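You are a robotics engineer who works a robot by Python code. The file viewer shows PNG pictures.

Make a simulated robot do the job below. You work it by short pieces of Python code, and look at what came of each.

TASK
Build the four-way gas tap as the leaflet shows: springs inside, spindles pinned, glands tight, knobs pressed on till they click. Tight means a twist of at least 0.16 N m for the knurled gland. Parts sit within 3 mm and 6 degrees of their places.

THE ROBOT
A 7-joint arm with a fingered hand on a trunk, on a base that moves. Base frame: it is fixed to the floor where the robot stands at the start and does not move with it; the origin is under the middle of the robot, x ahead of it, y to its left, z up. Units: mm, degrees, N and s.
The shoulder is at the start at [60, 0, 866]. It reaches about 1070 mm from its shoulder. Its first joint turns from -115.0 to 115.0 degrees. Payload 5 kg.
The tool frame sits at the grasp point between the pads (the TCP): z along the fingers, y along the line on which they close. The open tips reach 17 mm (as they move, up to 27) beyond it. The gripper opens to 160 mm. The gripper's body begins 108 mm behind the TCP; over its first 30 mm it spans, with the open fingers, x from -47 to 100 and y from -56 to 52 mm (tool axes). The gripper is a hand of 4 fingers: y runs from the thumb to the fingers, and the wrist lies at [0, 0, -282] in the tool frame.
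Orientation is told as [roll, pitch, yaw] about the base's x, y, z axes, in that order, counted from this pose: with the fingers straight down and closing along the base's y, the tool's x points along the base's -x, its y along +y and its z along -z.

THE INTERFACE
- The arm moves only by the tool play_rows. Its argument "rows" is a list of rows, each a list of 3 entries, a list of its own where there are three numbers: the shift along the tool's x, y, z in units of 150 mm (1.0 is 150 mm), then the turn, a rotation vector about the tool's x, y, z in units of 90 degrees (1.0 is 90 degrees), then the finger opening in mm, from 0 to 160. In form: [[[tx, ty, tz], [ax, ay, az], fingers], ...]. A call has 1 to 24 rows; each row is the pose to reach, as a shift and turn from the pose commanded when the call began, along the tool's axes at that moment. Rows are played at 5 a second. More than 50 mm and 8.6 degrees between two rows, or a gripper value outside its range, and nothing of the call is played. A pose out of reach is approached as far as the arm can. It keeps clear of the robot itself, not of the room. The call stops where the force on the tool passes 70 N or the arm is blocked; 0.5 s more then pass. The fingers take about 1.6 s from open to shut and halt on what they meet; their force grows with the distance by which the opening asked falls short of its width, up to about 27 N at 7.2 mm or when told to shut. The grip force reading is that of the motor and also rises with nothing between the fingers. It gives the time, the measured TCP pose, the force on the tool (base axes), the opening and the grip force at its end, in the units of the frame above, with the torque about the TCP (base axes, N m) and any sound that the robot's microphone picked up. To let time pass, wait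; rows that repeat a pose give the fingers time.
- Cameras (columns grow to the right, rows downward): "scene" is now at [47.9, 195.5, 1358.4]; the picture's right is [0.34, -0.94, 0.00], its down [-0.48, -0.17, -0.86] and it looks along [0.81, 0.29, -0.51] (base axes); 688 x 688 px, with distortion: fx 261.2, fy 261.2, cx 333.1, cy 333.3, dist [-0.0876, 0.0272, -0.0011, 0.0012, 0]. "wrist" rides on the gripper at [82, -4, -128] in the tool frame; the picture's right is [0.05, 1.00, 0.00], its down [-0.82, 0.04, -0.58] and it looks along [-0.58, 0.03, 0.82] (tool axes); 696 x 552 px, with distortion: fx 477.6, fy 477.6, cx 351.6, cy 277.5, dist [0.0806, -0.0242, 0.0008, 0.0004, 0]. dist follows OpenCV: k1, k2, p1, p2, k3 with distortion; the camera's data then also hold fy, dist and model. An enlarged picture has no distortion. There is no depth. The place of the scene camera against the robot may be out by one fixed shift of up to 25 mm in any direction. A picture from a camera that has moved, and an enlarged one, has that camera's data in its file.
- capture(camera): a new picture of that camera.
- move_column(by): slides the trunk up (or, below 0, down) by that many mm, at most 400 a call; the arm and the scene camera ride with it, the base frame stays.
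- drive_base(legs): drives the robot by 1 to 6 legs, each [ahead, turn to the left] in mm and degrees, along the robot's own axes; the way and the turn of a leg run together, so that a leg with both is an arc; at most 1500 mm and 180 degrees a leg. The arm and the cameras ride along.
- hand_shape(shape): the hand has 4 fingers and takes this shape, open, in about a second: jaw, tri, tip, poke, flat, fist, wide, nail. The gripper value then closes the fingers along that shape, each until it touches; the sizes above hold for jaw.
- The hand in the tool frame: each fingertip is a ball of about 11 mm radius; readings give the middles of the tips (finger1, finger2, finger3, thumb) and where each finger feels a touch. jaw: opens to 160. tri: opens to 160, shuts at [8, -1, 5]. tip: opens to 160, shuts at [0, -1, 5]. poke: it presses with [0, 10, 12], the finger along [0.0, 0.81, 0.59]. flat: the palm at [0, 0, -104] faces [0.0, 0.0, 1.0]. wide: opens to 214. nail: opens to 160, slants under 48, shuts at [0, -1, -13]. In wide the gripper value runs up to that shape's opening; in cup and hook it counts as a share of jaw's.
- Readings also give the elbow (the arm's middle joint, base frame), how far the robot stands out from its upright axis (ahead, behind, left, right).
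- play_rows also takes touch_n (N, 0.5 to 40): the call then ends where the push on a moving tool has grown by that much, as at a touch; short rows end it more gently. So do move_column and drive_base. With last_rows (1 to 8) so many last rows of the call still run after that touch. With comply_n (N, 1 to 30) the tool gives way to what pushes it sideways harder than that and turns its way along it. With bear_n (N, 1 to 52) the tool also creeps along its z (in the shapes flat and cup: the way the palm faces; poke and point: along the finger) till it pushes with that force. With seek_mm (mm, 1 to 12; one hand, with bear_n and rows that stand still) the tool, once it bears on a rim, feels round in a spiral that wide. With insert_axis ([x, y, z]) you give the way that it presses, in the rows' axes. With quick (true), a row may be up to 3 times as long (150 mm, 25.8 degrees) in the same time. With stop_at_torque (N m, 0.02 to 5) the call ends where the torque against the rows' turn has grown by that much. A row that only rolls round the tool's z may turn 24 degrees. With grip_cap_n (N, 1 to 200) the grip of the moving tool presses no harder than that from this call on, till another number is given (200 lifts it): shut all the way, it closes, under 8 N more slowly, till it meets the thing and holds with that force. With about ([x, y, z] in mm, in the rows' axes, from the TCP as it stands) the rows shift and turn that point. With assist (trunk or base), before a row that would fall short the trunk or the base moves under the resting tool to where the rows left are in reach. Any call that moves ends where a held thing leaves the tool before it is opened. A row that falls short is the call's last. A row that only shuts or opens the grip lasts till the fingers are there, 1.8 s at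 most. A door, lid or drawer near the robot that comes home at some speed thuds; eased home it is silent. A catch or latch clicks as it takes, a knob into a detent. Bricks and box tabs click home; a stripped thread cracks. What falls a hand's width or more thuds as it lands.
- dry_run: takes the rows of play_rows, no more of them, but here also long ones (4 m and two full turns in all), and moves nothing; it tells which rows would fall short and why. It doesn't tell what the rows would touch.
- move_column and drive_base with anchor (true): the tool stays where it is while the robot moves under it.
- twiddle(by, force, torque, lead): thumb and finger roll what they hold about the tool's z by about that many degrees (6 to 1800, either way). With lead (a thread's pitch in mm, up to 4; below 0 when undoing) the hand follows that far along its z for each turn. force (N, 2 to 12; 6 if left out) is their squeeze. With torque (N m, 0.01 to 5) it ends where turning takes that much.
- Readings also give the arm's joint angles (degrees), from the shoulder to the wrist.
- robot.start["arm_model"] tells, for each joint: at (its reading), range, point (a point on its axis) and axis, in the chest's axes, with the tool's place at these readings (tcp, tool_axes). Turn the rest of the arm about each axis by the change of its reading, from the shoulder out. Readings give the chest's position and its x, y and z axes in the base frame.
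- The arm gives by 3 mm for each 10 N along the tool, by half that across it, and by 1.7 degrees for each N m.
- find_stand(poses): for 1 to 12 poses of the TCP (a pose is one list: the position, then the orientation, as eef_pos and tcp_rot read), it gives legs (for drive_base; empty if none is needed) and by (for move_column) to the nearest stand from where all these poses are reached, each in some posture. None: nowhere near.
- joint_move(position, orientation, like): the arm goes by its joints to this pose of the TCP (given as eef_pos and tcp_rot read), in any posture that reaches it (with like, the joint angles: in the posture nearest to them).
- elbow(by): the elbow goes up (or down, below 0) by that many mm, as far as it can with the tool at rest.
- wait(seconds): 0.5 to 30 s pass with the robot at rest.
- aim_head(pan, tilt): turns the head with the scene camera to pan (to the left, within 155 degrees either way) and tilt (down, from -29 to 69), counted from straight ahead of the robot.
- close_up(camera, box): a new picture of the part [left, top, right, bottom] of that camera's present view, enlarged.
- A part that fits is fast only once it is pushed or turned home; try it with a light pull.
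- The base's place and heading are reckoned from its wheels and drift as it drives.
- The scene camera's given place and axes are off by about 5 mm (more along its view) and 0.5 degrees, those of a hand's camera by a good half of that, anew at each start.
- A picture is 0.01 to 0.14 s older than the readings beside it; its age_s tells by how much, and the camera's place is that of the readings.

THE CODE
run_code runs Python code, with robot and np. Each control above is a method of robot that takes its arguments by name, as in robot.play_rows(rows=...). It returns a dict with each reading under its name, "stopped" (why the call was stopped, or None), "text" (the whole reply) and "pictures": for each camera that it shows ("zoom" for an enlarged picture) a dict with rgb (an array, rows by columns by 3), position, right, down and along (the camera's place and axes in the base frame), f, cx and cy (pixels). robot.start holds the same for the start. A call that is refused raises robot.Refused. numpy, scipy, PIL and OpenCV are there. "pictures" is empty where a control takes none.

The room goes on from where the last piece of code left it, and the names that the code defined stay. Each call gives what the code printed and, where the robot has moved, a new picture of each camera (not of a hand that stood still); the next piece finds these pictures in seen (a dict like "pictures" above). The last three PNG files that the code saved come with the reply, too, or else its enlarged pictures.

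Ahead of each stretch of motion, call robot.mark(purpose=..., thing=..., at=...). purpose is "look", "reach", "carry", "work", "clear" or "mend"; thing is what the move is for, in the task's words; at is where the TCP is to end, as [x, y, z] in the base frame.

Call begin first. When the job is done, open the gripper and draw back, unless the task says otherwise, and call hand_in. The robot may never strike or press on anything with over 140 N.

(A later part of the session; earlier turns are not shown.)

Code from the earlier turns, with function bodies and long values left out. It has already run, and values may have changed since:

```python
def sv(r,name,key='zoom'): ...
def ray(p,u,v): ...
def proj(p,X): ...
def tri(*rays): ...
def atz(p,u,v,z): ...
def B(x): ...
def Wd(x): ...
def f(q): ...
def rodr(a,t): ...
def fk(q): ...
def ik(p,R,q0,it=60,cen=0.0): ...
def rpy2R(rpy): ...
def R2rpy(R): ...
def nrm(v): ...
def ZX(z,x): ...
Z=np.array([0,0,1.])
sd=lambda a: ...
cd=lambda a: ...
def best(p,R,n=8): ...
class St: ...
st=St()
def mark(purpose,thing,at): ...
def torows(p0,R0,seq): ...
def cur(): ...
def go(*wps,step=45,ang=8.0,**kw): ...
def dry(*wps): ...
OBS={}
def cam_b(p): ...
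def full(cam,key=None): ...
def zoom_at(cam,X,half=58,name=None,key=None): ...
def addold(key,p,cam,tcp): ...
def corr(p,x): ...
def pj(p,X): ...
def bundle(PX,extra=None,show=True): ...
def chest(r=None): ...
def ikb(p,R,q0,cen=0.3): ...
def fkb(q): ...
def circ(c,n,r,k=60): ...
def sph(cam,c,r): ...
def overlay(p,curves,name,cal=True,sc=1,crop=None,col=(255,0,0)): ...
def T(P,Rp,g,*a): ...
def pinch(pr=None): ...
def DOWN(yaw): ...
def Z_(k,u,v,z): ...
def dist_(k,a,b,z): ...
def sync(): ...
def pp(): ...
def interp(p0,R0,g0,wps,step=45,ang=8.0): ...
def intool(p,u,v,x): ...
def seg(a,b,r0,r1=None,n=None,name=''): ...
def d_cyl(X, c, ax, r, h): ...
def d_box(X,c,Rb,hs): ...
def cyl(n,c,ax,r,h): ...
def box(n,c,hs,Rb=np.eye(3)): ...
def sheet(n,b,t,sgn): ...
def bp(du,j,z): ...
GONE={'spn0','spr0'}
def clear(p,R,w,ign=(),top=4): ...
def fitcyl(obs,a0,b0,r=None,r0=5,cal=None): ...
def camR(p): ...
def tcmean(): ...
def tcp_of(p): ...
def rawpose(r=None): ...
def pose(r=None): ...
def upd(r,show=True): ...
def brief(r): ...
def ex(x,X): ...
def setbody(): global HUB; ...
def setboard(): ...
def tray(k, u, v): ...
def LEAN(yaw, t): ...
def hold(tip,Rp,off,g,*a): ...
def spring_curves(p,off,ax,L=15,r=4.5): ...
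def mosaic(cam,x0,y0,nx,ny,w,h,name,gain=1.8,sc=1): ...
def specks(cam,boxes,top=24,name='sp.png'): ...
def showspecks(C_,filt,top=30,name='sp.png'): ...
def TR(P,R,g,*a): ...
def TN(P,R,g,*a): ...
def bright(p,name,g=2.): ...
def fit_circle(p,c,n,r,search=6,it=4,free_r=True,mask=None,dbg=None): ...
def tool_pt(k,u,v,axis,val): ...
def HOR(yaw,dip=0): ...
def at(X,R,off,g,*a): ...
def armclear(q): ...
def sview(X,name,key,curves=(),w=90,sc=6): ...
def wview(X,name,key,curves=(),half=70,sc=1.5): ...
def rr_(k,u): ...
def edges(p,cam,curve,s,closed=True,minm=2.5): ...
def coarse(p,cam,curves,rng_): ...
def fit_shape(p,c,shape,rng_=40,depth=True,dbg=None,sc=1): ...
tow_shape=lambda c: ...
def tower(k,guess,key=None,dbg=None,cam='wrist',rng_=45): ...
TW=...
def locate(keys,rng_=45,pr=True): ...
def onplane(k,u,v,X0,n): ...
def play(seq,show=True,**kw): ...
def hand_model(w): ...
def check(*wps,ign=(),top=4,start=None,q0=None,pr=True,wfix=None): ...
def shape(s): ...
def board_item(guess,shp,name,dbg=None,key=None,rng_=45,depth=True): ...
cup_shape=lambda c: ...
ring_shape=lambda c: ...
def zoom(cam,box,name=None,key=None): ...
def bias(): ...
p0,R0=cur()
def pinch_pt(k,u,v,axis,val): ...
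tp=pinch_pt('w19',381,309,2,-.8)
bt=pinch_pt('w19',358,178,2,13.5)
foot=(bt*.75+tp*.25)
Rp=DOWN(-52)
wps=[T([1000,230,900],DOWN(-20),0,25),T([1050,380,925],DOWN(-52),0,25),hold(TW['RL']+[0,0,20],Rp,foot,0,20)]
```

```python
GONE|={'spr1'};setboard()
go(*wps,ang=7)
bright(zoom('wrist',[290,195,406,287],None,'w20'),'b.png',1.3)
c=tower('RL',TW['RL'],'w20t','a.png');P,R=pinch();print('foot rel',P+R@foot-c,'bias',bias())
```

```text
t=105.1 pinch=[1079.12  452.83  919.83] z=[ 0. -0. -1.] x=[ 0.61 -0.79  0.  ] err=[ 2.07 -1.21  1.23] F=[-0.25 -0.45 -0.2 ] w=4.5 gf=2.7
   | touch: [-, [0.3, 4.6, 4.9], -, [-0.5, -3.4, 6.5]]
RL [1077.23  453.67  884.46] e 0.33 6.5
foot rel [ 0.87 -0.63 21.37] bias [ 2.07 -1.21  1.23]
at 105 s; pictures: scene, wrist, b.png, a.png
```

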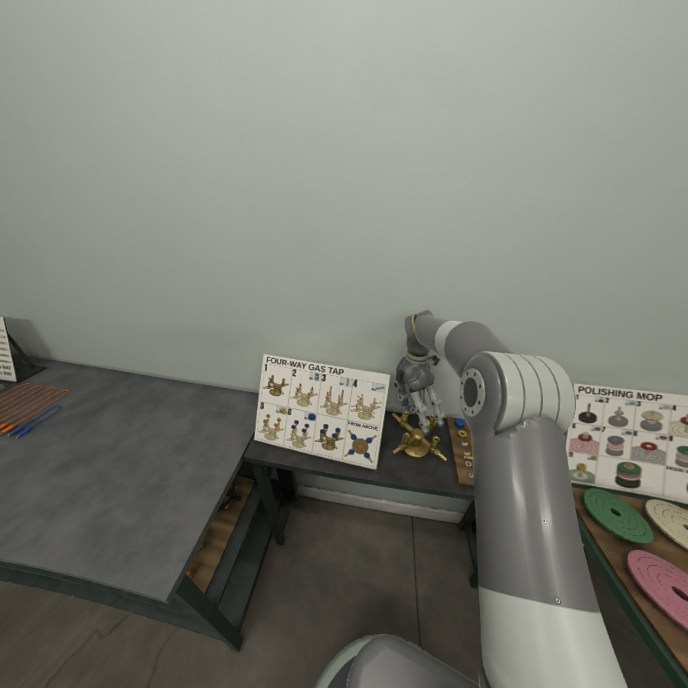

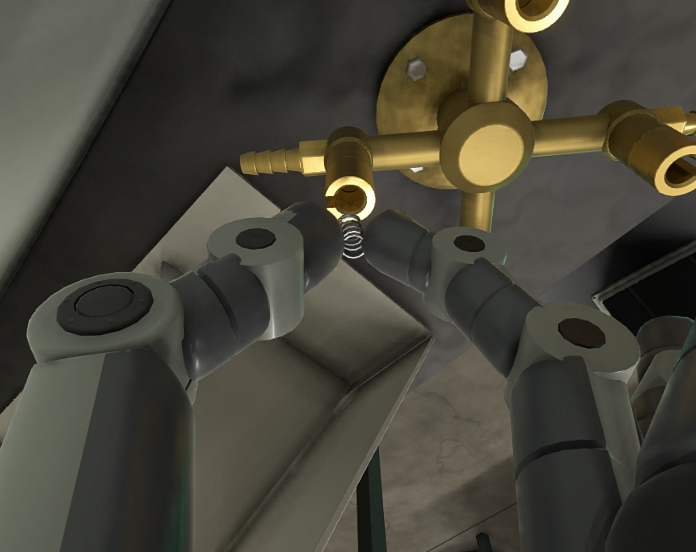

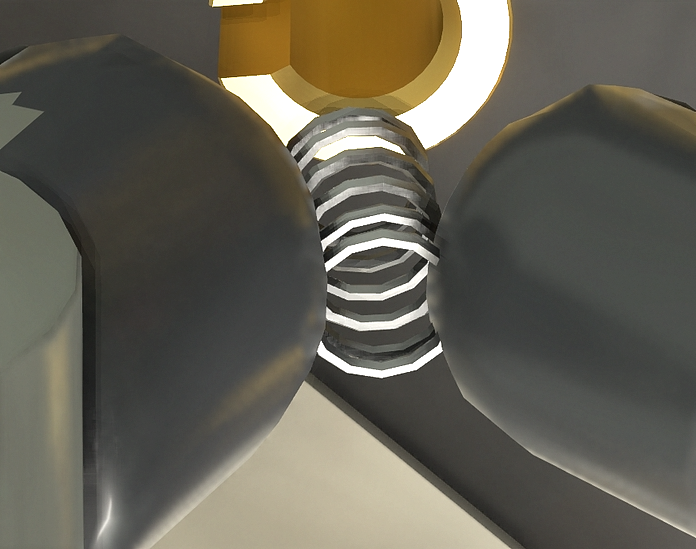

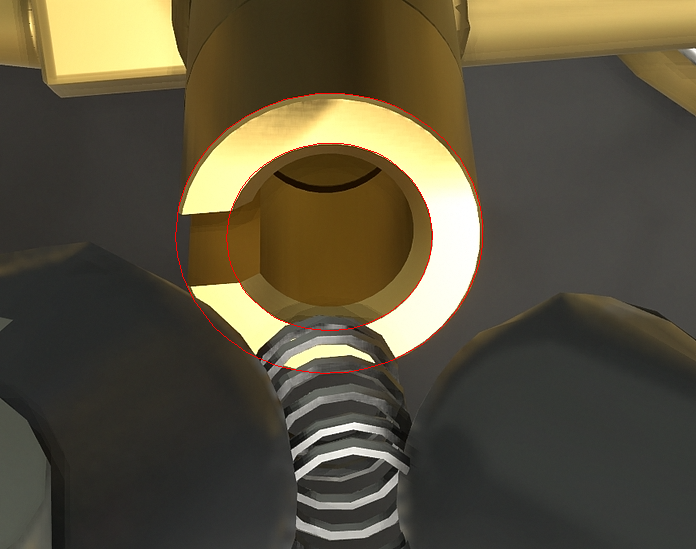

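```python
e=P+R@foot-c;p0,R0=cur()
def shift(d,g,*a): p0,R0=cur();return (p0+np.array(d,float),R0,g)+a
go(shift([-e[0],-e[1],-e[2]+4],0,6),shift([-e[0],-e[1],-e[2]-5],0,1.3),touch_n=1.2)
c=tower('RL',TW['RL'],'w21t','a.png');P,R=pinch();print('foot rel',P+R@foot-c)
```

```text
t=107.7 pinch=[1076.34  453.92  894.58] z=[ 0. -0. -1.] x=[ 0.62 -0.79  0.  ] err=[ 0.15 -0.75  2.35] F=[-0.56 -0.76  1.2 ] w=4.5 gf=3.6
   | touch: [-, [0.4, 5.9, 6.7], -, [0.5, -5.4, 6.1]]
   | stopped in row 10: the force on the tool changed by as much as was asked; the commanded pose now lies on the row's line, as far along as the tool got
RL [1075.76  453.74  884.87] e 0.25 3.7
foot rel [-0.45  0.41 -4.29]
at 108 s; pictures: scene, wrist, a.png
```

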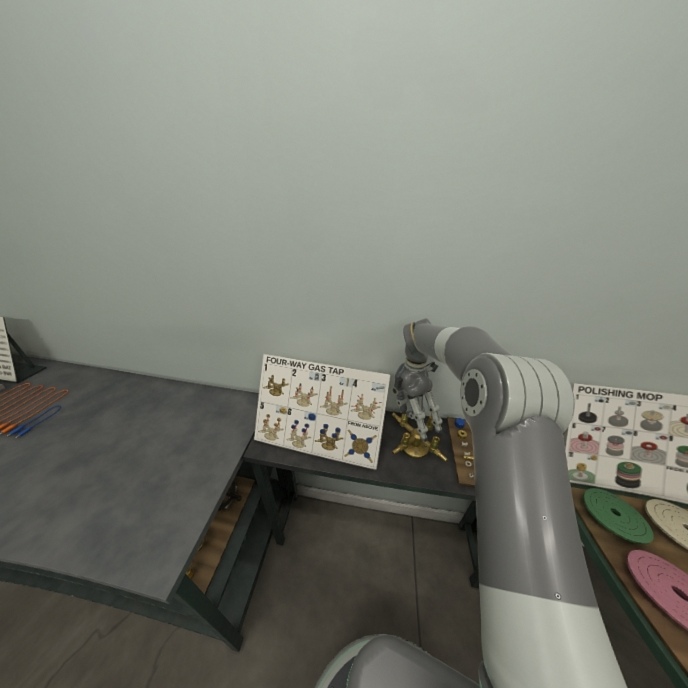

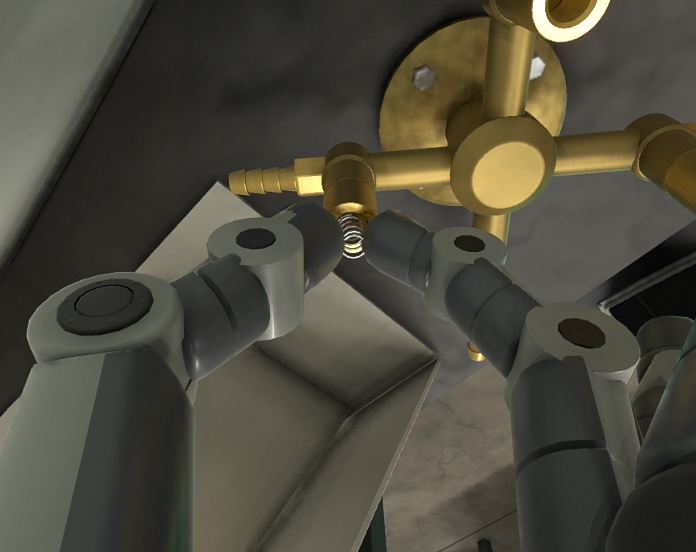

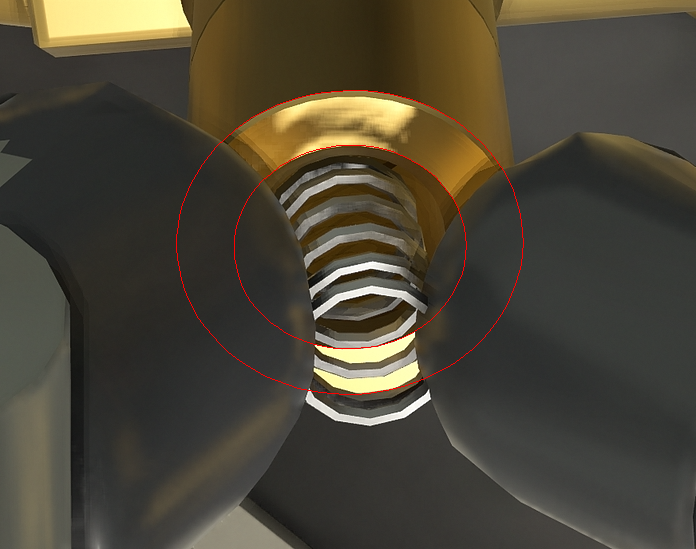

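```python
mark('clear','spring',cur()[0]+[0,0,20])
go(shift([0,0,0],17))
bright(zoom('wrist',[290,185,406,277]),'b.png',1.4)
BO=np.array([983.0,248.2,0]);BA=-1.5;setboard()
s=bp(0,2,805)
for y in (-20,-10,0): print(y,clear(*T(bp(0,2,804.3),DOWN(y),17),ign=['spr2','board','table','cup2'],top=2),clear(*T(bp(0,2,804.3),DOWN(y),0),ign=['spr2','board','table','cup2'],top=2))
wps=[shift([0,0,25],17),T([1040,330,925],DOWN(-40),17),T([s[0]+5,s[1]+30,880],DOWN(-15),17),T([s[0],s[1],830],DOWN(-15),17,25)]
check(*wps)
```

```text
t=109.2 pinch=[1076.43  453.89  894.28] z=[ 0. -0. -1.] x=[ 0.62 -0.79  0.  ] err=[ 0.24 -0.78 -0.06] F=[-0.13  0.25  0.1 ] w=16.4 gf=0.1
   | mean force: [0.14, 0.05, 0.52]
-20 [(11.1, 'spn2', 'thumbtip'), (12.8, 'crA2', 'thumbtip')] [(9.2, 'spn2', 'thumbtip'), (12.9, 'crA2', 'thumbtip')]
-10 [(12.2, 'spr3', 'finger'), (12.9, 'mop', 'f1')] [(11.5, 'spn2', 'thumbtip'), (12.9, 'mop', 'f1')]
0 [(12.3, 'spr3', 'finger'), (17.4, 'spn2', 'fingertip')] [(13.7, 'spn2', 'thumbtip'), (14.5, 'crA3', 'f1in')]
clear [(6.8, 'towRL', 'fingernail', 0), (16.6, 'spr2', 'fingernail', 52), (16.8, 'wall', 'cam', 0), (20.6, 'leaflet', 'box', 0)] of 52 | arm (46.4, 'wall') q [ 24.  42.  12.  87. -28.  62.  71.] margin 42 ikerr 0.0
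at 109 s; pictures: scene, wrist, b.png
```

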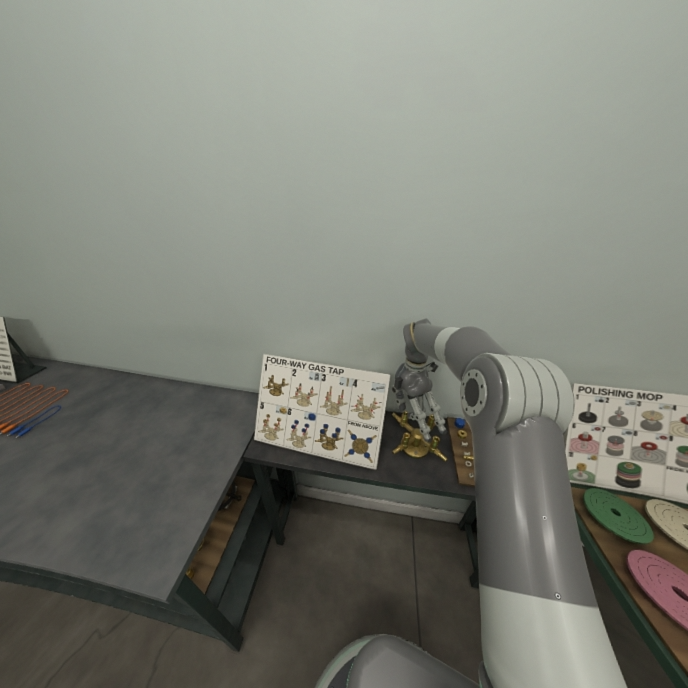

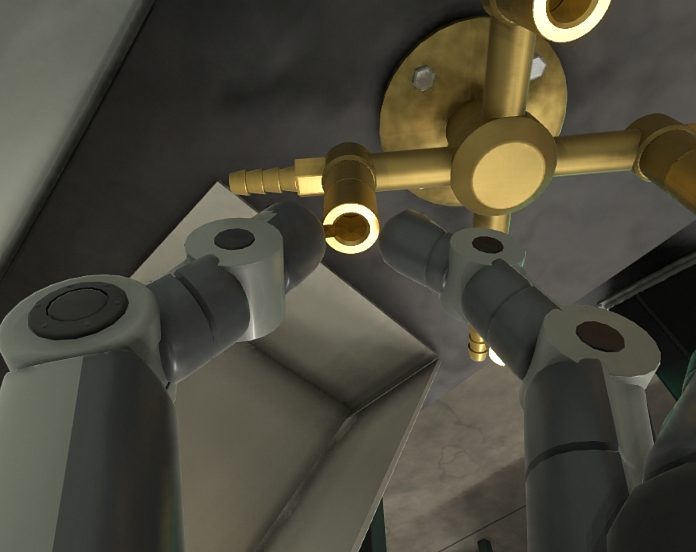

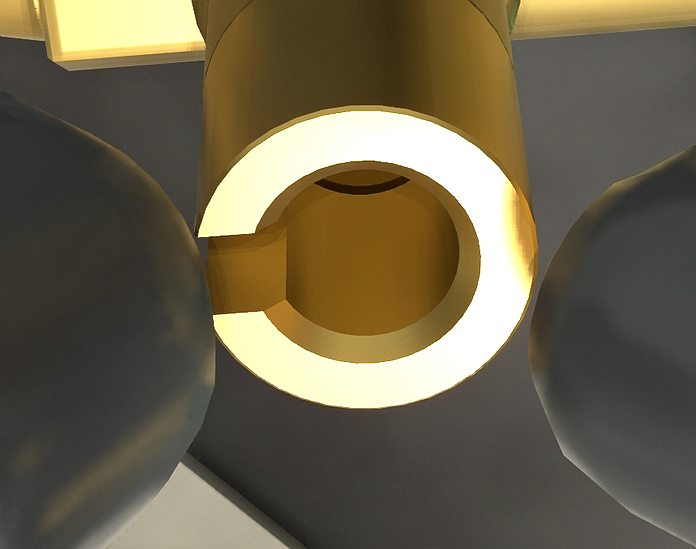

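```python
def spring_down(j,yaw):
    c=board_item(bp(0,j,794),cup_shape,f'cup{j}','a.png');b=bias();print('bias',b)
    g=c+[0,0,10]-b
    go(T(g+[0,0,3],DOWN(yaw),17,8),T(g+[0,0,-3],DOWN(yaw),17,1.1),touch_n=1.5)
    c2,u,e,sc=fit_shape(zoom_at('wrist',c,58,None,'wd'),c,cup_shape,40,dbg='a.png');P,R=pinch();rel=R.T@(c2-P);print('cup in pinch frame',rel,e,sc);return rel
mark('reach','spring',bp(0,2,809))
go(*wps,ang=8.4)
rel=spring_down(2,-15)
```

```text
t=112.1 pinch=[978.87 124.05 829.39] z=[-0.  0. -1.] x=[ 0.97 -0.26 -0.  ] err=[-0.88 -0.2  -0.61] F=[ 0.03  0.1  -0.2 ] w=16.5 gf=0.1
   cup2 [978.87 124.27 796.74] d [-0.88  0.02  2.74] 0.54 7.4
bias [-0.88 -0.2  -0.61]
t=114.3 pinch=[979.93 124.2  804.27] z=[ 0. -0. -1.] x=[ 0.97 -0.26  0.  ] err=[ 0.18 -0.26 -0.08] F=[-0.39  0.76  1.5 ] w=16.5 gf=0.0
   | touch: [-, -, -, [0.3, -23.8, 19.4]]
cup in pinch frame [-0.13 -0.07  9.35] 0.28784427927561523 6.5
at 114 s; pictures: scene, wrist, a.png
```

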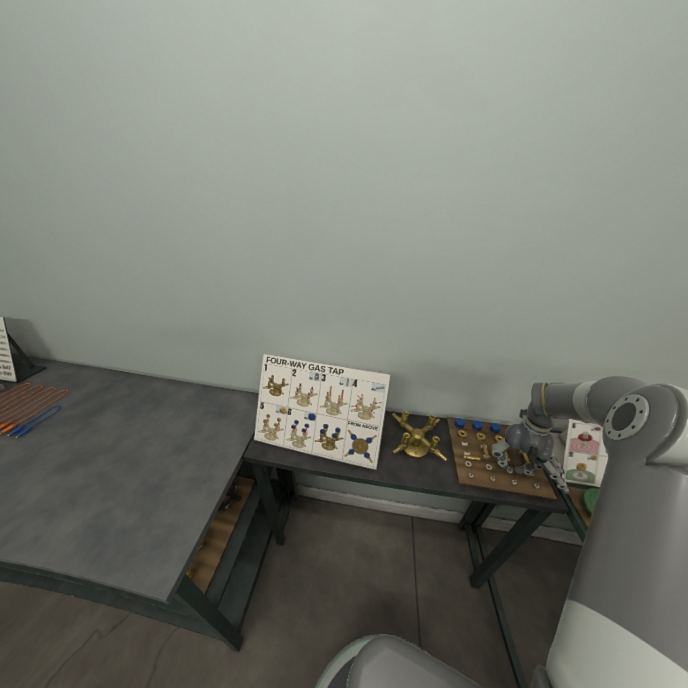

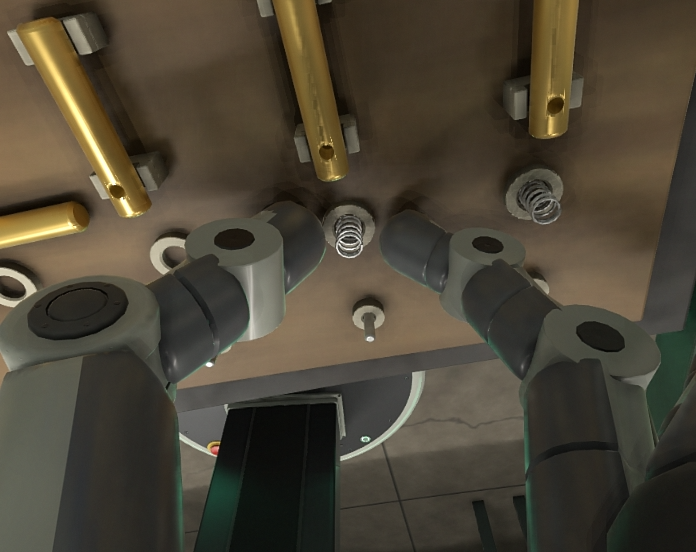

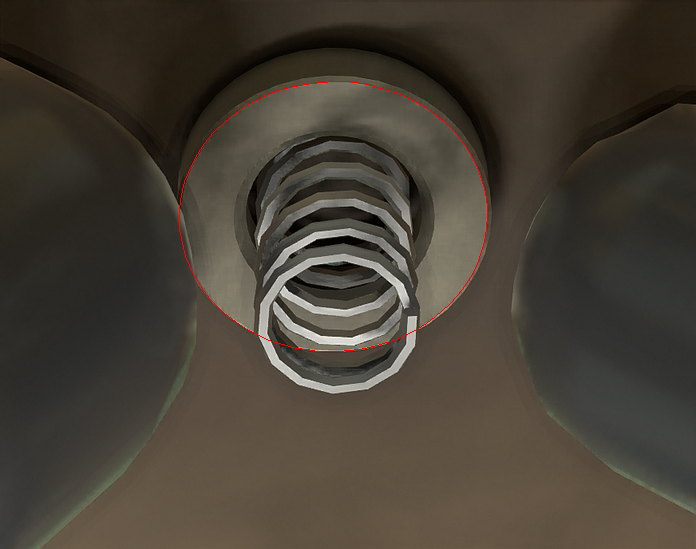

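```python
def spring_up(dest):
    go(shift([0,0,.2],0),grip_cap_n=3)
    mark('carry','spring',TW[dest]+[0,0,15])
    go(shift([0,0,5],0,2.5),shift([0,0,20],0,8))
    bright(zoom('wrist',[290,195,406,287],None,'wh'),'b.png',1.3)
spring_up('RR')
```

```text
t=115.6 pinch=[980.05 124.41 804.73] z=[ 0. -0. -1.] x=[ 0.97 -0.26  0.  ] err=[ 0.29 -0.05  0.18] F=[0.34 0.73 1.7 ] w=4.1 gf=3.6
   | touch: [-, [-0.2, 4.3, 6.2], -, [-0.5, -9.4, 9.3]]
t=116.9 pinch=[980.85 125.11 823.9 ] z=[ 0.  0. -1.] x=[ 0.97 -0.26  0.  ] err=[ 1.08  0.64 -0.65] F=[-0.36  1.48 -0.8 ] w=3.8 gf=3.4
   | touch: [-, [0.2, 4.3, 6.0], -, [0.5, -5.0, 5.2]]
at 117 s; pictures: scene, wrist, b.png
```

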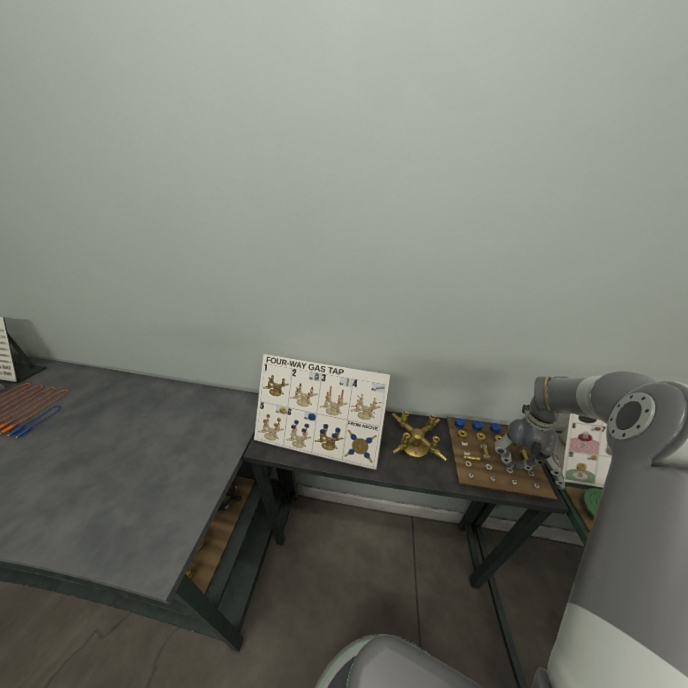

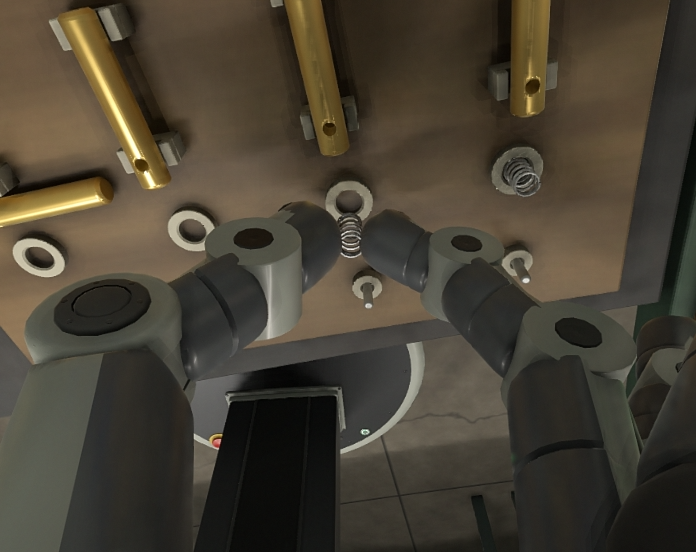

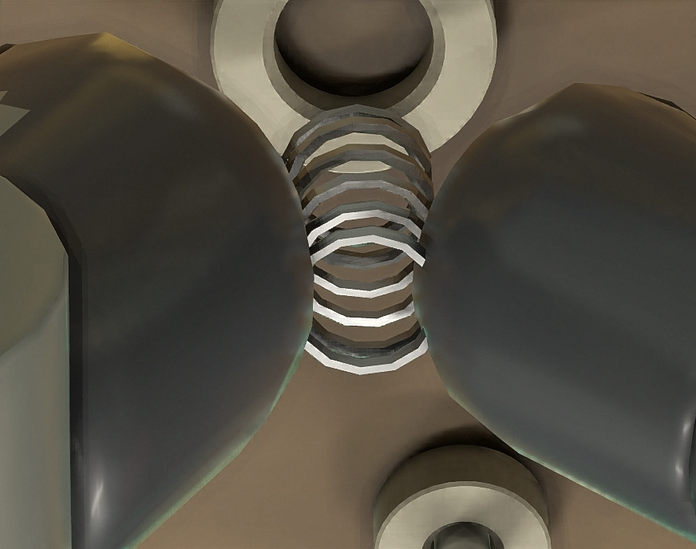

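```python
tp=pinch_pt('wh',366,305,2,-.8);bt=pinch_pt('wh',359,173,2,13.5);print(tp,bt)
foot=(bt*.75+tp*.25);foot[2]=14
GONE|={'spr2'};setboard()
Rp=DOWN(-52)
wps=[T([1000,180,895],DOWN(-25),0,25),T([1060,310,925],DOWN(-52),0,25),hold(TW['RR']+[0,0,20],Rp,foot,0,20)]
check(*wps,top=4)
def spring_in(k):
    c=tower(k,TW[k],None,'a.png');P,R=pinch();e=P+R@foot-c;print('foot rel',e)
    if np.abs(e[:2]).max()>5 or not 15<e[2]<25: return
    go(shift([-e[0],-e[1],-e[2]+4],0,6),shift([-e[0],-e[1],-e[2]-5],0,1.3),touch_n=1.2)
    c=tower(k,TW[k],None,'a.png');P,R=pinch();print('foot rel',P+R@foot-c)
go(*wps,ang=7)
if not st.r['stopped']: spring_in('RR')
```

```text
[-0.77  0.6  -0.8 ] [-0.45  0.46 13.5 ]
clear [(16.3, 'wall', 'cam', 38), (19.0, 'towRR', 'fingernail', 38), (21.7, 'spn2', 'thumbtip', 0), (22.4, 'cup2', 'fingernail', 0)] of 38 | arm (50.1, 'wall') q [ -3.  41.   5.  73. -27.  79. 119.] margin 53 ikerr 0.0
t=120.0 pinch=[1078.25  365.97  917.71] z=[-0. -0. -1.] x=[ 0.61 -0.79  0.  ] err=[ 1.64 -0.56 -0.89] F=[0.63 0.32 0.9 ] w=3.8 gf=3.2
   | touch: [-, [-0.6, 4.3, 5.8], -, [0.1, -4.9, 4.4]]
RR [1077.09  366.31  884.  ] e 0.26 6.6
foot rel [ 0.45 -0.24 19.72]
t=122.8 pinch=[1078.27  368.08  894.95] z=[-0.  0. -1.] x=[ 0.61 -0.79 -0.  ] err=[2.1  1.3  1.06] F=[-0.66 -0.42  0.4 ] w=3.8 gf=2.5
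   | touch: [-, [0.3, 5.1, 7.9], -, [-0.5, -4.8, 4.6]]
   | stopped in row 10: the force on the tool changed by as much as was asked; the commanded pose now lies on the row's line, as far along as the tool got
RR [1078.08  368.07  885.09] e 0.24 2.7
foot rel [-0.55  0.12 -4.15]
at 123 s; pictures: scene, wrist, a.png
```

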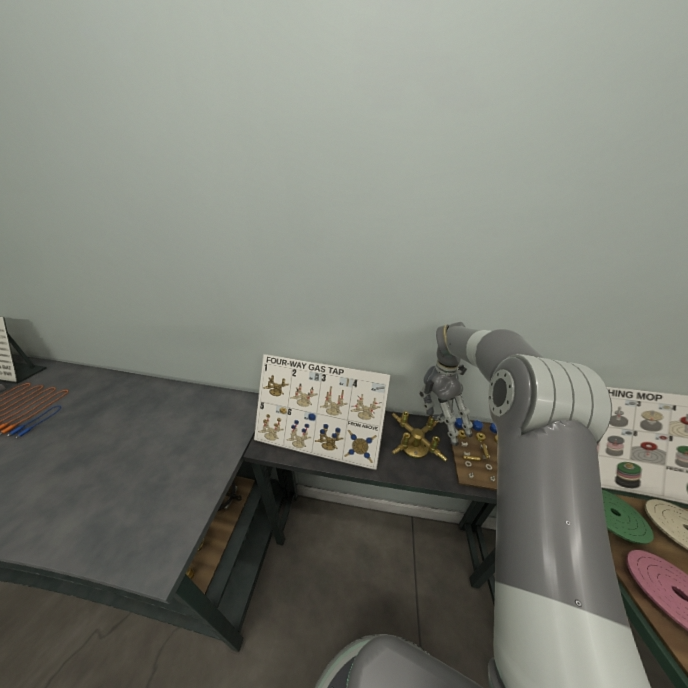

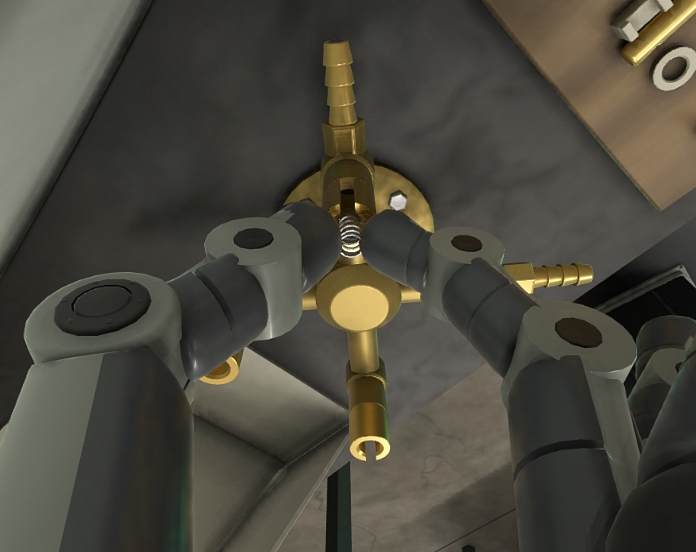

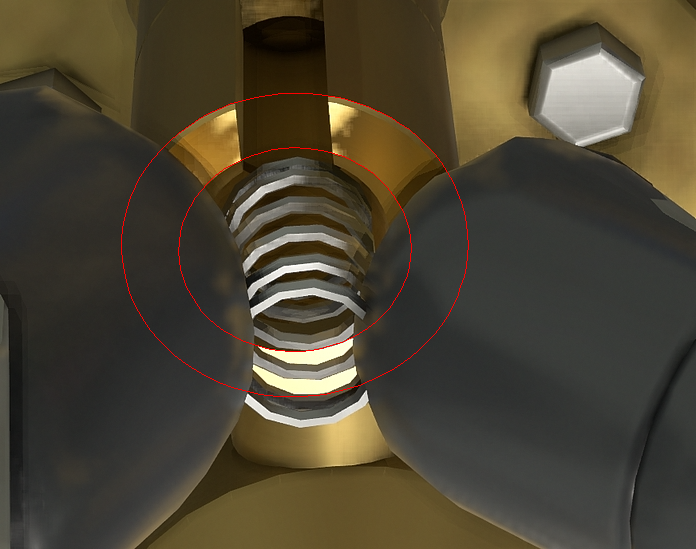

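```python
mark('clear','spring',cur()[0]+[0,0,20])
go(shift([0,0,0],17))
bright(zoom('wrist',[290,165,406,257]),'b.png',1.6)
for y in (-30,-20,150,160,170,180,190,200): print(y,clear(*T(bp(0,3,804.3),DOWN(y),17),ign=['spr3','board','table','cup3'],top=2),clear(*T(bp(0,3,804.3),DOWN(y),0),ign=['spr3','board','table','cup3'],top=2))
for y in (100,120,140,160,180,200,215): print('FL',y,clear(*T(TW['FL']+[0,0,10],DOWN(y),0),ign=['towFL'],top=2),clear(*T(TW['FL']+[0,0,10],DOWN(y),17),ign=['towFL'],top=2))
```

```text
t=124.3 pinch=[1078.42  368.17  894.74] z=[-0.  0. -1.] x=[ 0.61 -0.79 -0.  ] err=[ 2.25  1.38 -0.02] F=[-0.09 -0.29  0.7 ] w=15.7 gf=0.1
   | mean force: [0.03, -0.16, 0.08]
-30 [(-11.3, 'discG', 'f3'), (7.5, 'spn3', 'thumbtip')] [(-11.3, 'discG', 'f3'), (3.7, 'greenboard', 'f1in')]
-20 [(-15.3, 'discG', 'f3'), (11.1, 'spn3', 'thumbtip')] [(-15.3, 'discG', 'f3'), (-4.4, 'mop', 'f1in')]
150 [(5.1, 'spn1', 'f1'), (8.6, 'spn3', 'fingertip')] [(-7.1, 'crB2', 'f3in'), (-4.1, 'spn2', 'f3in')]
160 [(10.1, 'spn1', 'f1'), (10.9, 'crB1', 'f3')] [(4.5, 'crB2', 'f3in'), (5.7, 'spn2', 'f3in')]
170 [(6.0, 'spn1', 'f3'), (12.1, 'crA1', 'f3')] [(6.0, 'spn1', 'f3'), (9.4, 'crA1', 'f3in')]
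180 [(5.1, 'spn1', 'f3'), (7.5, 'pin1', 'f1')] [(2.2, 'crA1', 'f3in'), (5.1, 'spn1', 'f3')]
190 [(11.9, 'pin1', 'f1'), (13.5, 'spn3', 'thumbtip')] [(7.1, 'cup1', 'f3in'), (9.2, 'spn1', 'f3in')]
200 [(10.0, 'spn3', 'thumbtip'), (11.6, 'crA3', 'thumbtip')] [(7.0, 'cup1', 'f3in'), (8.5, 'spn3', 'thumbtip')]
FL 100 [(5.1, 'towRL', 'f3in'), (18.2, 'leaflet', 'f1')] [(18.2, 'leaflet', 'f1'), (31.3, 'towRL', 'f3')]
FL 120 [(-2.4, 'leaflet', 'f1'), (10.8, 'towRL', 'f3in')] [(-2.4, 'leaflet', 'f1'), (32.9, 'towbFL', 'fingernail')]
FL 140 [(-13.3, 'leaflet', 'f1'), (32.0, 'towbFL', 'fingernail')] [(-13.3, 'leaflet', 'f1'), (32.9, 'towbFL', 'fingernail')]
FL 160 [(-13.0, 'leaflet', 'f1in'), (32.0, 'towbFL', 'fingernail')] [(-12.3, 'leaflet', 'f1'), (32.9, 'towbFL', 'fingernail')]
FL 180 [(-13.3, 'leaflet', 'f3'), (32.0, 'towbFL', 'fingernail')] [(-13.3, 'leaflet', 'f3'), (32.9, 'towbFL', 'fingernail')]
FL 200 [(-4.8, 'leaflet', 'f3in'), (32.0, 'towbFL', 'fingernail')] [(12.0, 'leaflet', 'f3'), (32.9, 'towbFL', 'fingernail')]
FL 215 [(18.3, 'leaflet', 'f3in'), (32.0, 'towbFL', 'fingernail')] [(22.3, 'leaflet', 'box'), (32.9, 'towbFL', 'fingernail')]
at 124 s; pictures: scene, wrist, b.png
```

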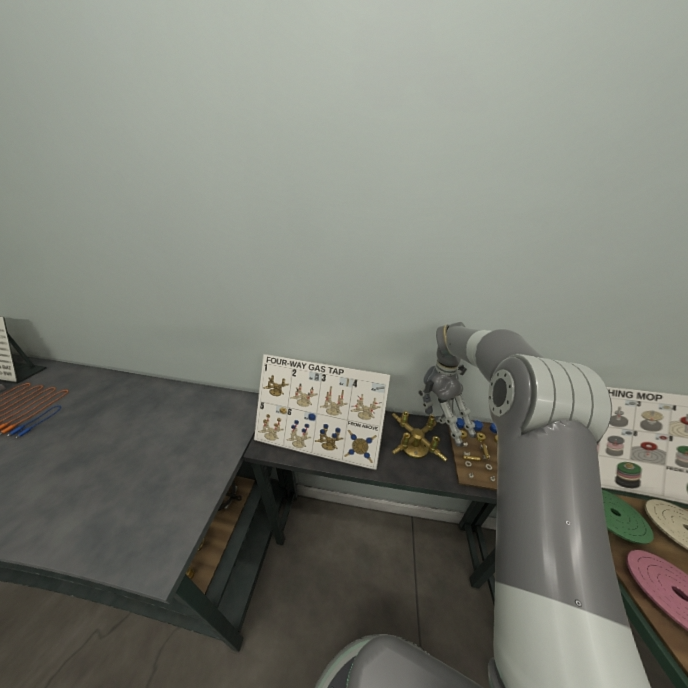

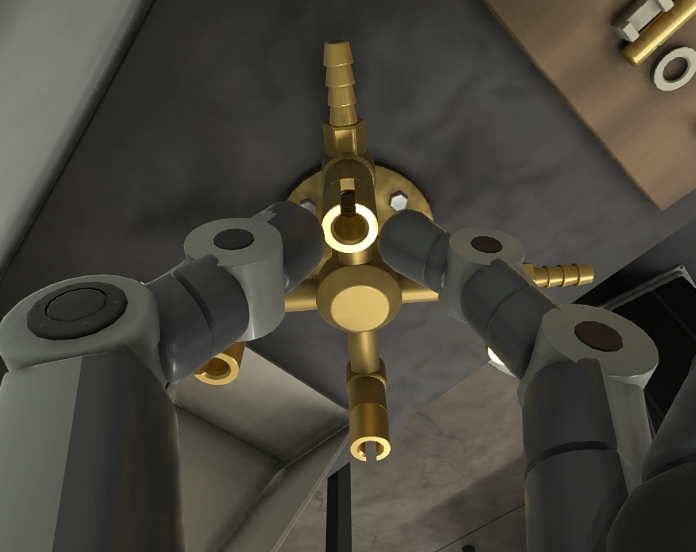

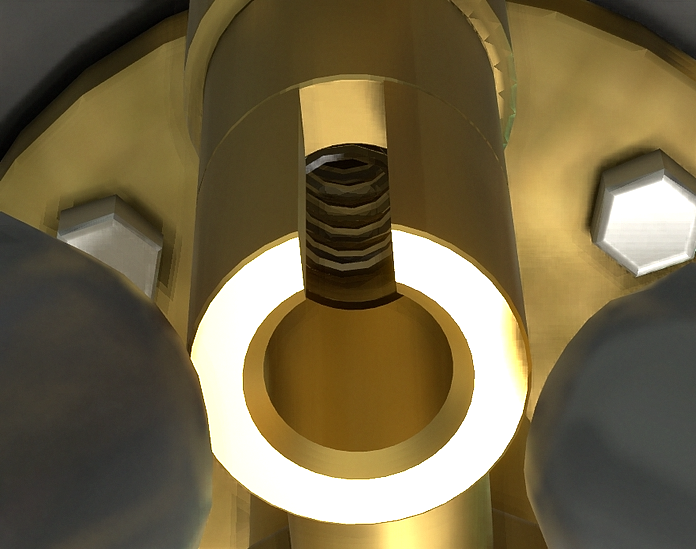

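```python
s=bp(0,3,805)
wps=[shift([0,0,25],17),T([1020,270,925],DOWN(25),17),T([990,160,900],DOWN(115),17),T([s[0],s[1]+10,865],DOWN(192),17),T([s[0],s[1],830],DOWN(192),17,25)]
check(*wps,top=5)
```

```text
clear [(7.1, 'towRR', 'fingernail', 0), (10.7, 'wall', 'cam', 10), (16.6, 'spr3', 'fingernail', 90), (22.8, 'spn3', 'thumbtip', 90), (23.9, 'cup3', 'fingernail', 90)] of 90 | arm (46.4, 'wall') q [  48.   54.   44.   79.  -59.   74. -131.] margin 41 ikerr 0.0
at 124 s; pictures: none, as the robot has not moved
```

```python
wps=[shift([-3,0,22],17),T([1045,335,925],DOWN(-36),17)]+wps[1:]
check(*wps,top=3)
mark('reach','spring',bp(0,3,809))
go(*wps,ang=8.5)
print(st.r['joint angles'])
rel=spring_down(3,192)
```

```text
clear [(8.2, 'towRR', 'fingernail', 0), (16.6, 'spr3', 'fingernail', 90), (17.8, 'wall', 'cam', 0)] of 90 | arm (47.4, 'wall') q [  48.   54.   44.   79.  -59.   74. -131.] margin 41 ikerr 0.0
t=132.1 pinch=[977.36  62.7  827.63] z=[-0.  0. -1.] x=[-0.98 -0.2   0.  ] err=[-0.75  0.41 -2.37] F=[-0.13  0.57  0.1 ] w=15.9 gf=0.0
[47.7, 53.9, 43.1, 78.6, -57.9, 74.3, -130.9]
   cup3 [975.21  62.59 797.39] d [-2.92  0.33  3.39] 0.25 5.9
bias [-0.75  0.41 -2.37]
t=134.2 pinch=[976.72  62.87 807.1 ] z=[-0.  0. -1.] x=[-0.98 -0.2   0.  ] err=[0.77 0.67 0.34] F=[ 0.94  0.64 -0.3 ] w=15.9 gf=0.1
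cup in pinch frame [ 0.39 -0.29  8.12] 0.24814176916520092 6.6
at 134 s; pictures: scene, wrist, a.png
```

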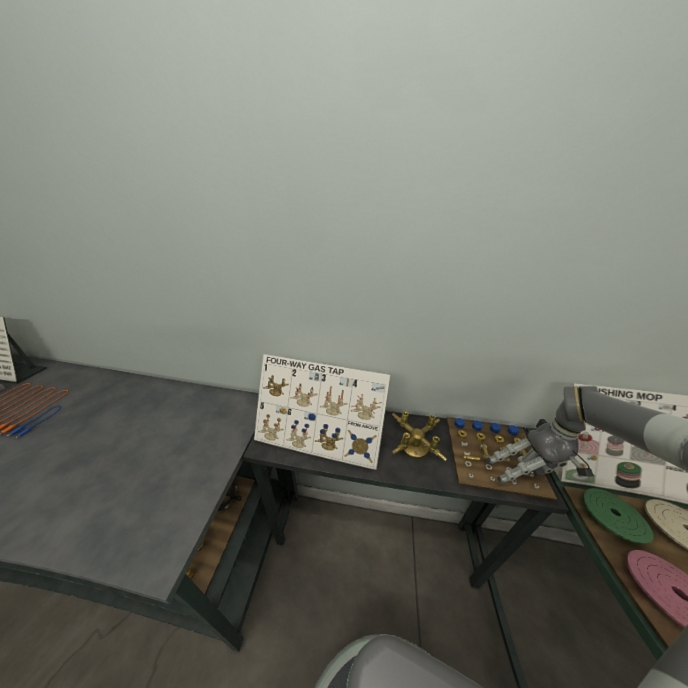

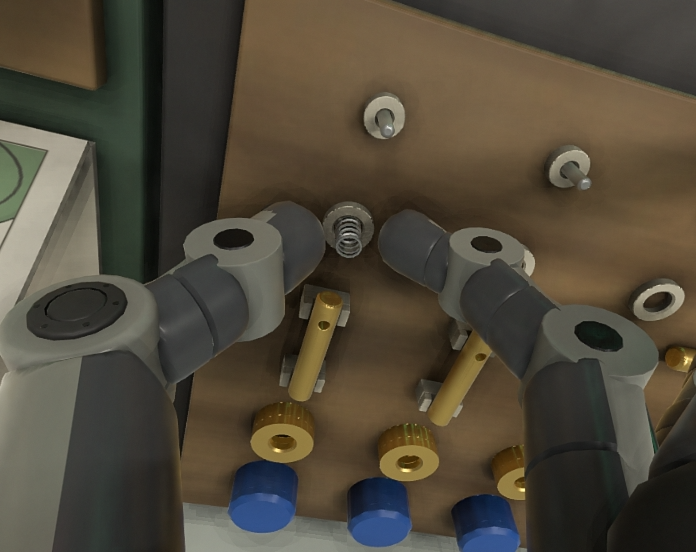

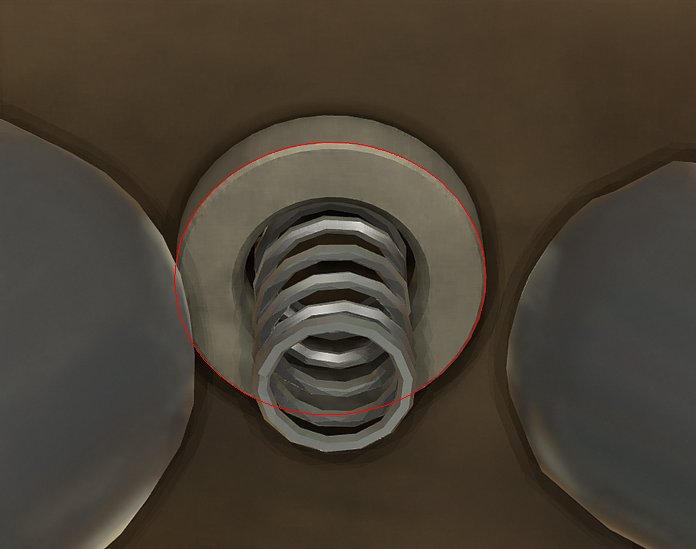

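```python
ring_shape=lambda c:[circ(c,Z,4.35,60)]
out=[]
for k,uv in (('w17',(329,362)),('wd',(334,383))):
    p=OBS[k];P,R=pinch(p['tcp']);g=P+R@pinch_pt(k,*uv,2,-.5);c,u,e,sc=fit_shape(p,g,ring_shape,6);out.append(R.T@(c-P));print(k,out[-1],u,e)
d=pinch()[1]@(out[1]-out[0]);print(d)
d[2]=min(d[2],0)
go(shift([d[0],d[1],d[2]+1],17,2),shift([d[0],d[1],d[2]-2],17,.8),touch_n=1.5)
p=zoom('wrist',[290,195,406,287],'a.png','wd');P,R=pinch();print(R.T@(fit_shape(p,P+R@out[0],ring_shape,25)[0]-P))
```

```text
w17 [ 0.14 -0.59 -2.66] [327.83 361.9 ] 0.4950698774202065
wd [ 0.04 -0.23 -2.26] [334.25 383.48] 0.42401060633451776
[ 0.02  0.37 -0.39]
t=135.3 pinch=[974.88  63.56 803.6 ] z=[-0.  0. -1.] x=[-0.98 -0.2   0.  ] err=[-1.07  0.98 -0.77] F=[ 0.42 -0.98  1.3 ] w=15.9 gf=0.0
   | touch: [-, -, -, [-1.9, -23.8, 19.4]]
[-0.25  0.04 -3.49]
at 135 s; pictures: scene, wrist, a.png
```

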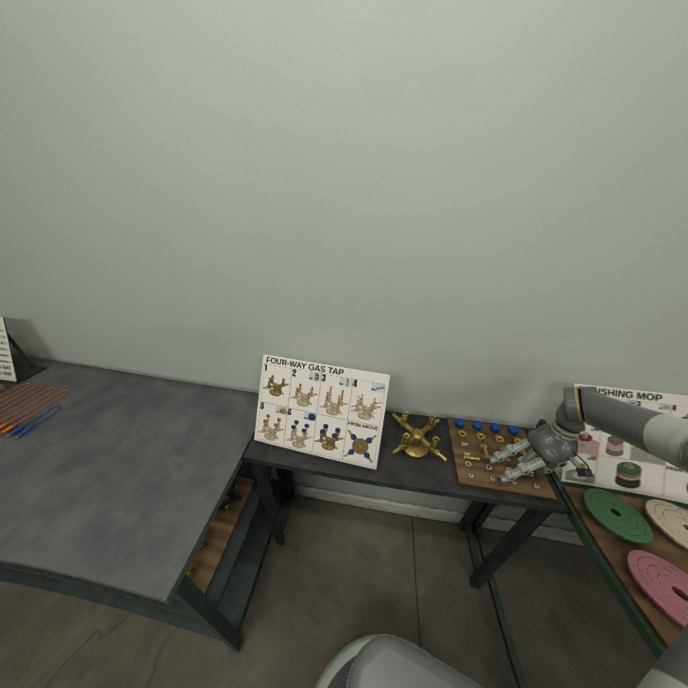

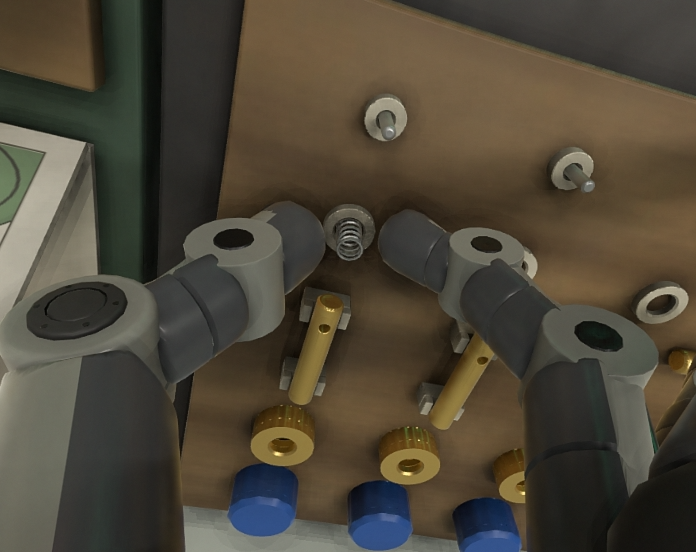

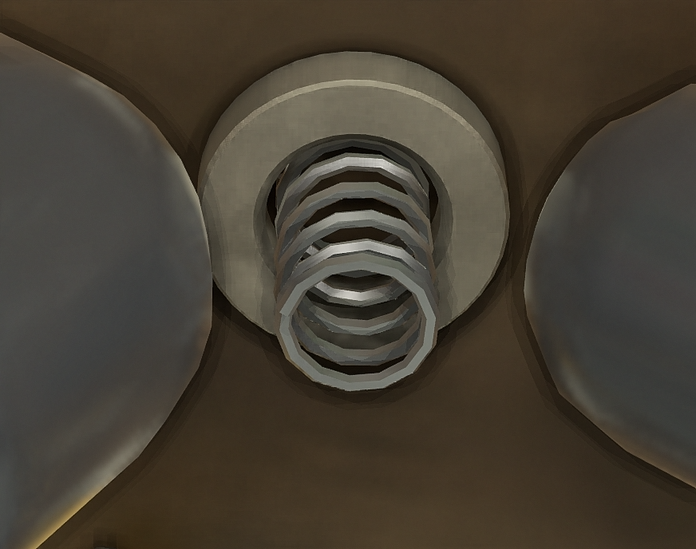

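```python
zoom('wrist',[255,285,405,404],None,'wsp3');zoom('wrist',[215,400,405,550],None,'wgk3');zoom('wrist',[330,75,446,167],None,'wpin3')
xx=pinch()[1][:,0]
go(shift(-1.1*xx+[0,0,.4],17))
spring_up('FL')
```

```text
t=135.7 pinch=[977.6   62.68 804.81] z=[-0.  0. -1.] x=[-0.98 -0.2   0.  ] err=[ 0.56 -0.11  0.05] F=[-0.54  0.28  1.7 ] w=16.0 gf=0.1
   | touch: [-, -, -, [-1.5, -24.2, 19.2]]
t=137.0 pinch=[977.56  62.83 804.73] z=[-0.  0. -1.] x=[-0.98 -0.2   0.  ] err=[ 0.52  0.03 -0.24] F=[-0.31 -0.32 -0.4 ] w=7.5 gf=3.3
   | touch: [-, [-0.8, 3.7, 5.9], -, [-1.4, -7.8, 5.2]]
t=138.2 pinch=[976.84  64.   823.97] z=[-0.  0. -1.] x=[-0.98 -0.2   0.  ] err=[-0.21  1.2  -0.99] F=[-0.54  0.6   0.2 ] w=7.4 gf=2.8
   | touch: [-, [-0.4, 3.0, 6.0], -, [0.5, -6.7, 3.5]]
at 138 s; pictures: scene, wrist, b.png
```

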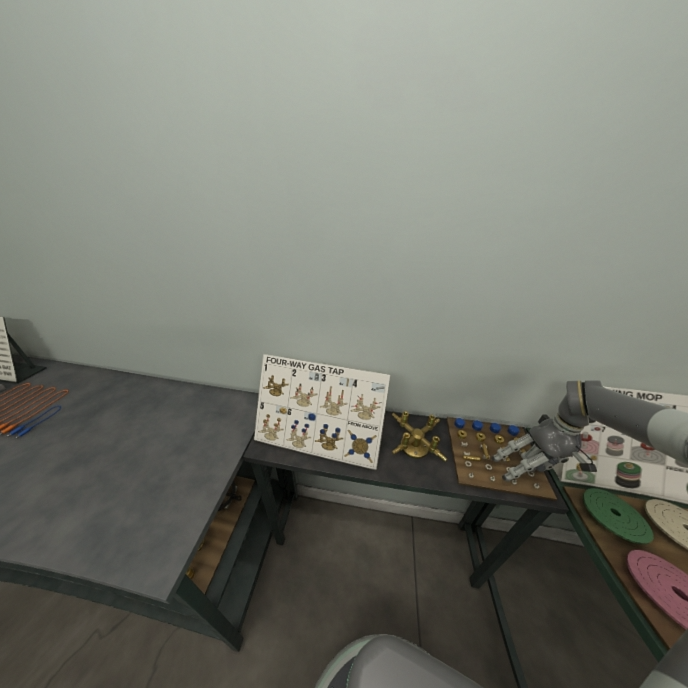

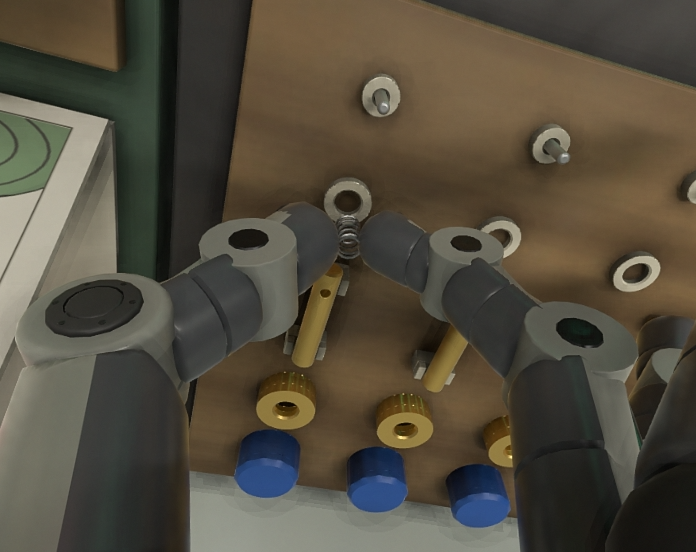

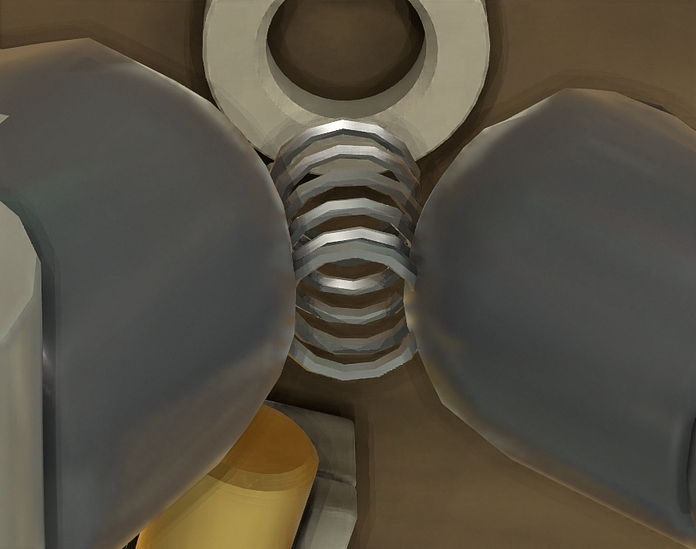

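```python
tp=pinch_pt('wh',353,314,2,-.8);bt=pinch_pt('wh',346,187,2,13.5);print(tp,bt)
foot=(bt*.75+tp*.25);foot[2]=14
GONE|={'spr3'};setboard()
Rp=DOWN(220)
wps=[T([970,150,900],DOWN(200),0,28),T([975,340,925],DOWN(220),0,28),hold(TW['FL']+[0,0,20],Rp,foot,0,22)]
check(*wps,hold(TW['FL']+[0,0,-4],Rp,foot,0),top=4,ign=['towFL']);dry(*wps)
```

```text
[-1.37 -0.09 -0.8 ] [-1.41 -0.26 13.5 ]
clear [(20.1, 'spn3', 'thumbtip', 0), (21.3, 'leaflet', 'box', 56), (22.8, 'spn1', 'f3in', 0), (22.9, 'cup3', 'thumbnail', 0)] of 56 | arm (133.6, 'mop') q [  24.   42.   55.   94.  -58.   76. -119.] margin 40 ikerr 0.0
every row is in reach
fingertips at the last pose, as now bent (base frame): [[691.0, 771.0, 930.0], [791.0, 743.0, 918.0], [723.0, 821.0, 931.0], [815.0, 727.0, 919.0]]
at 138 s; pictures: scene, wrist
```

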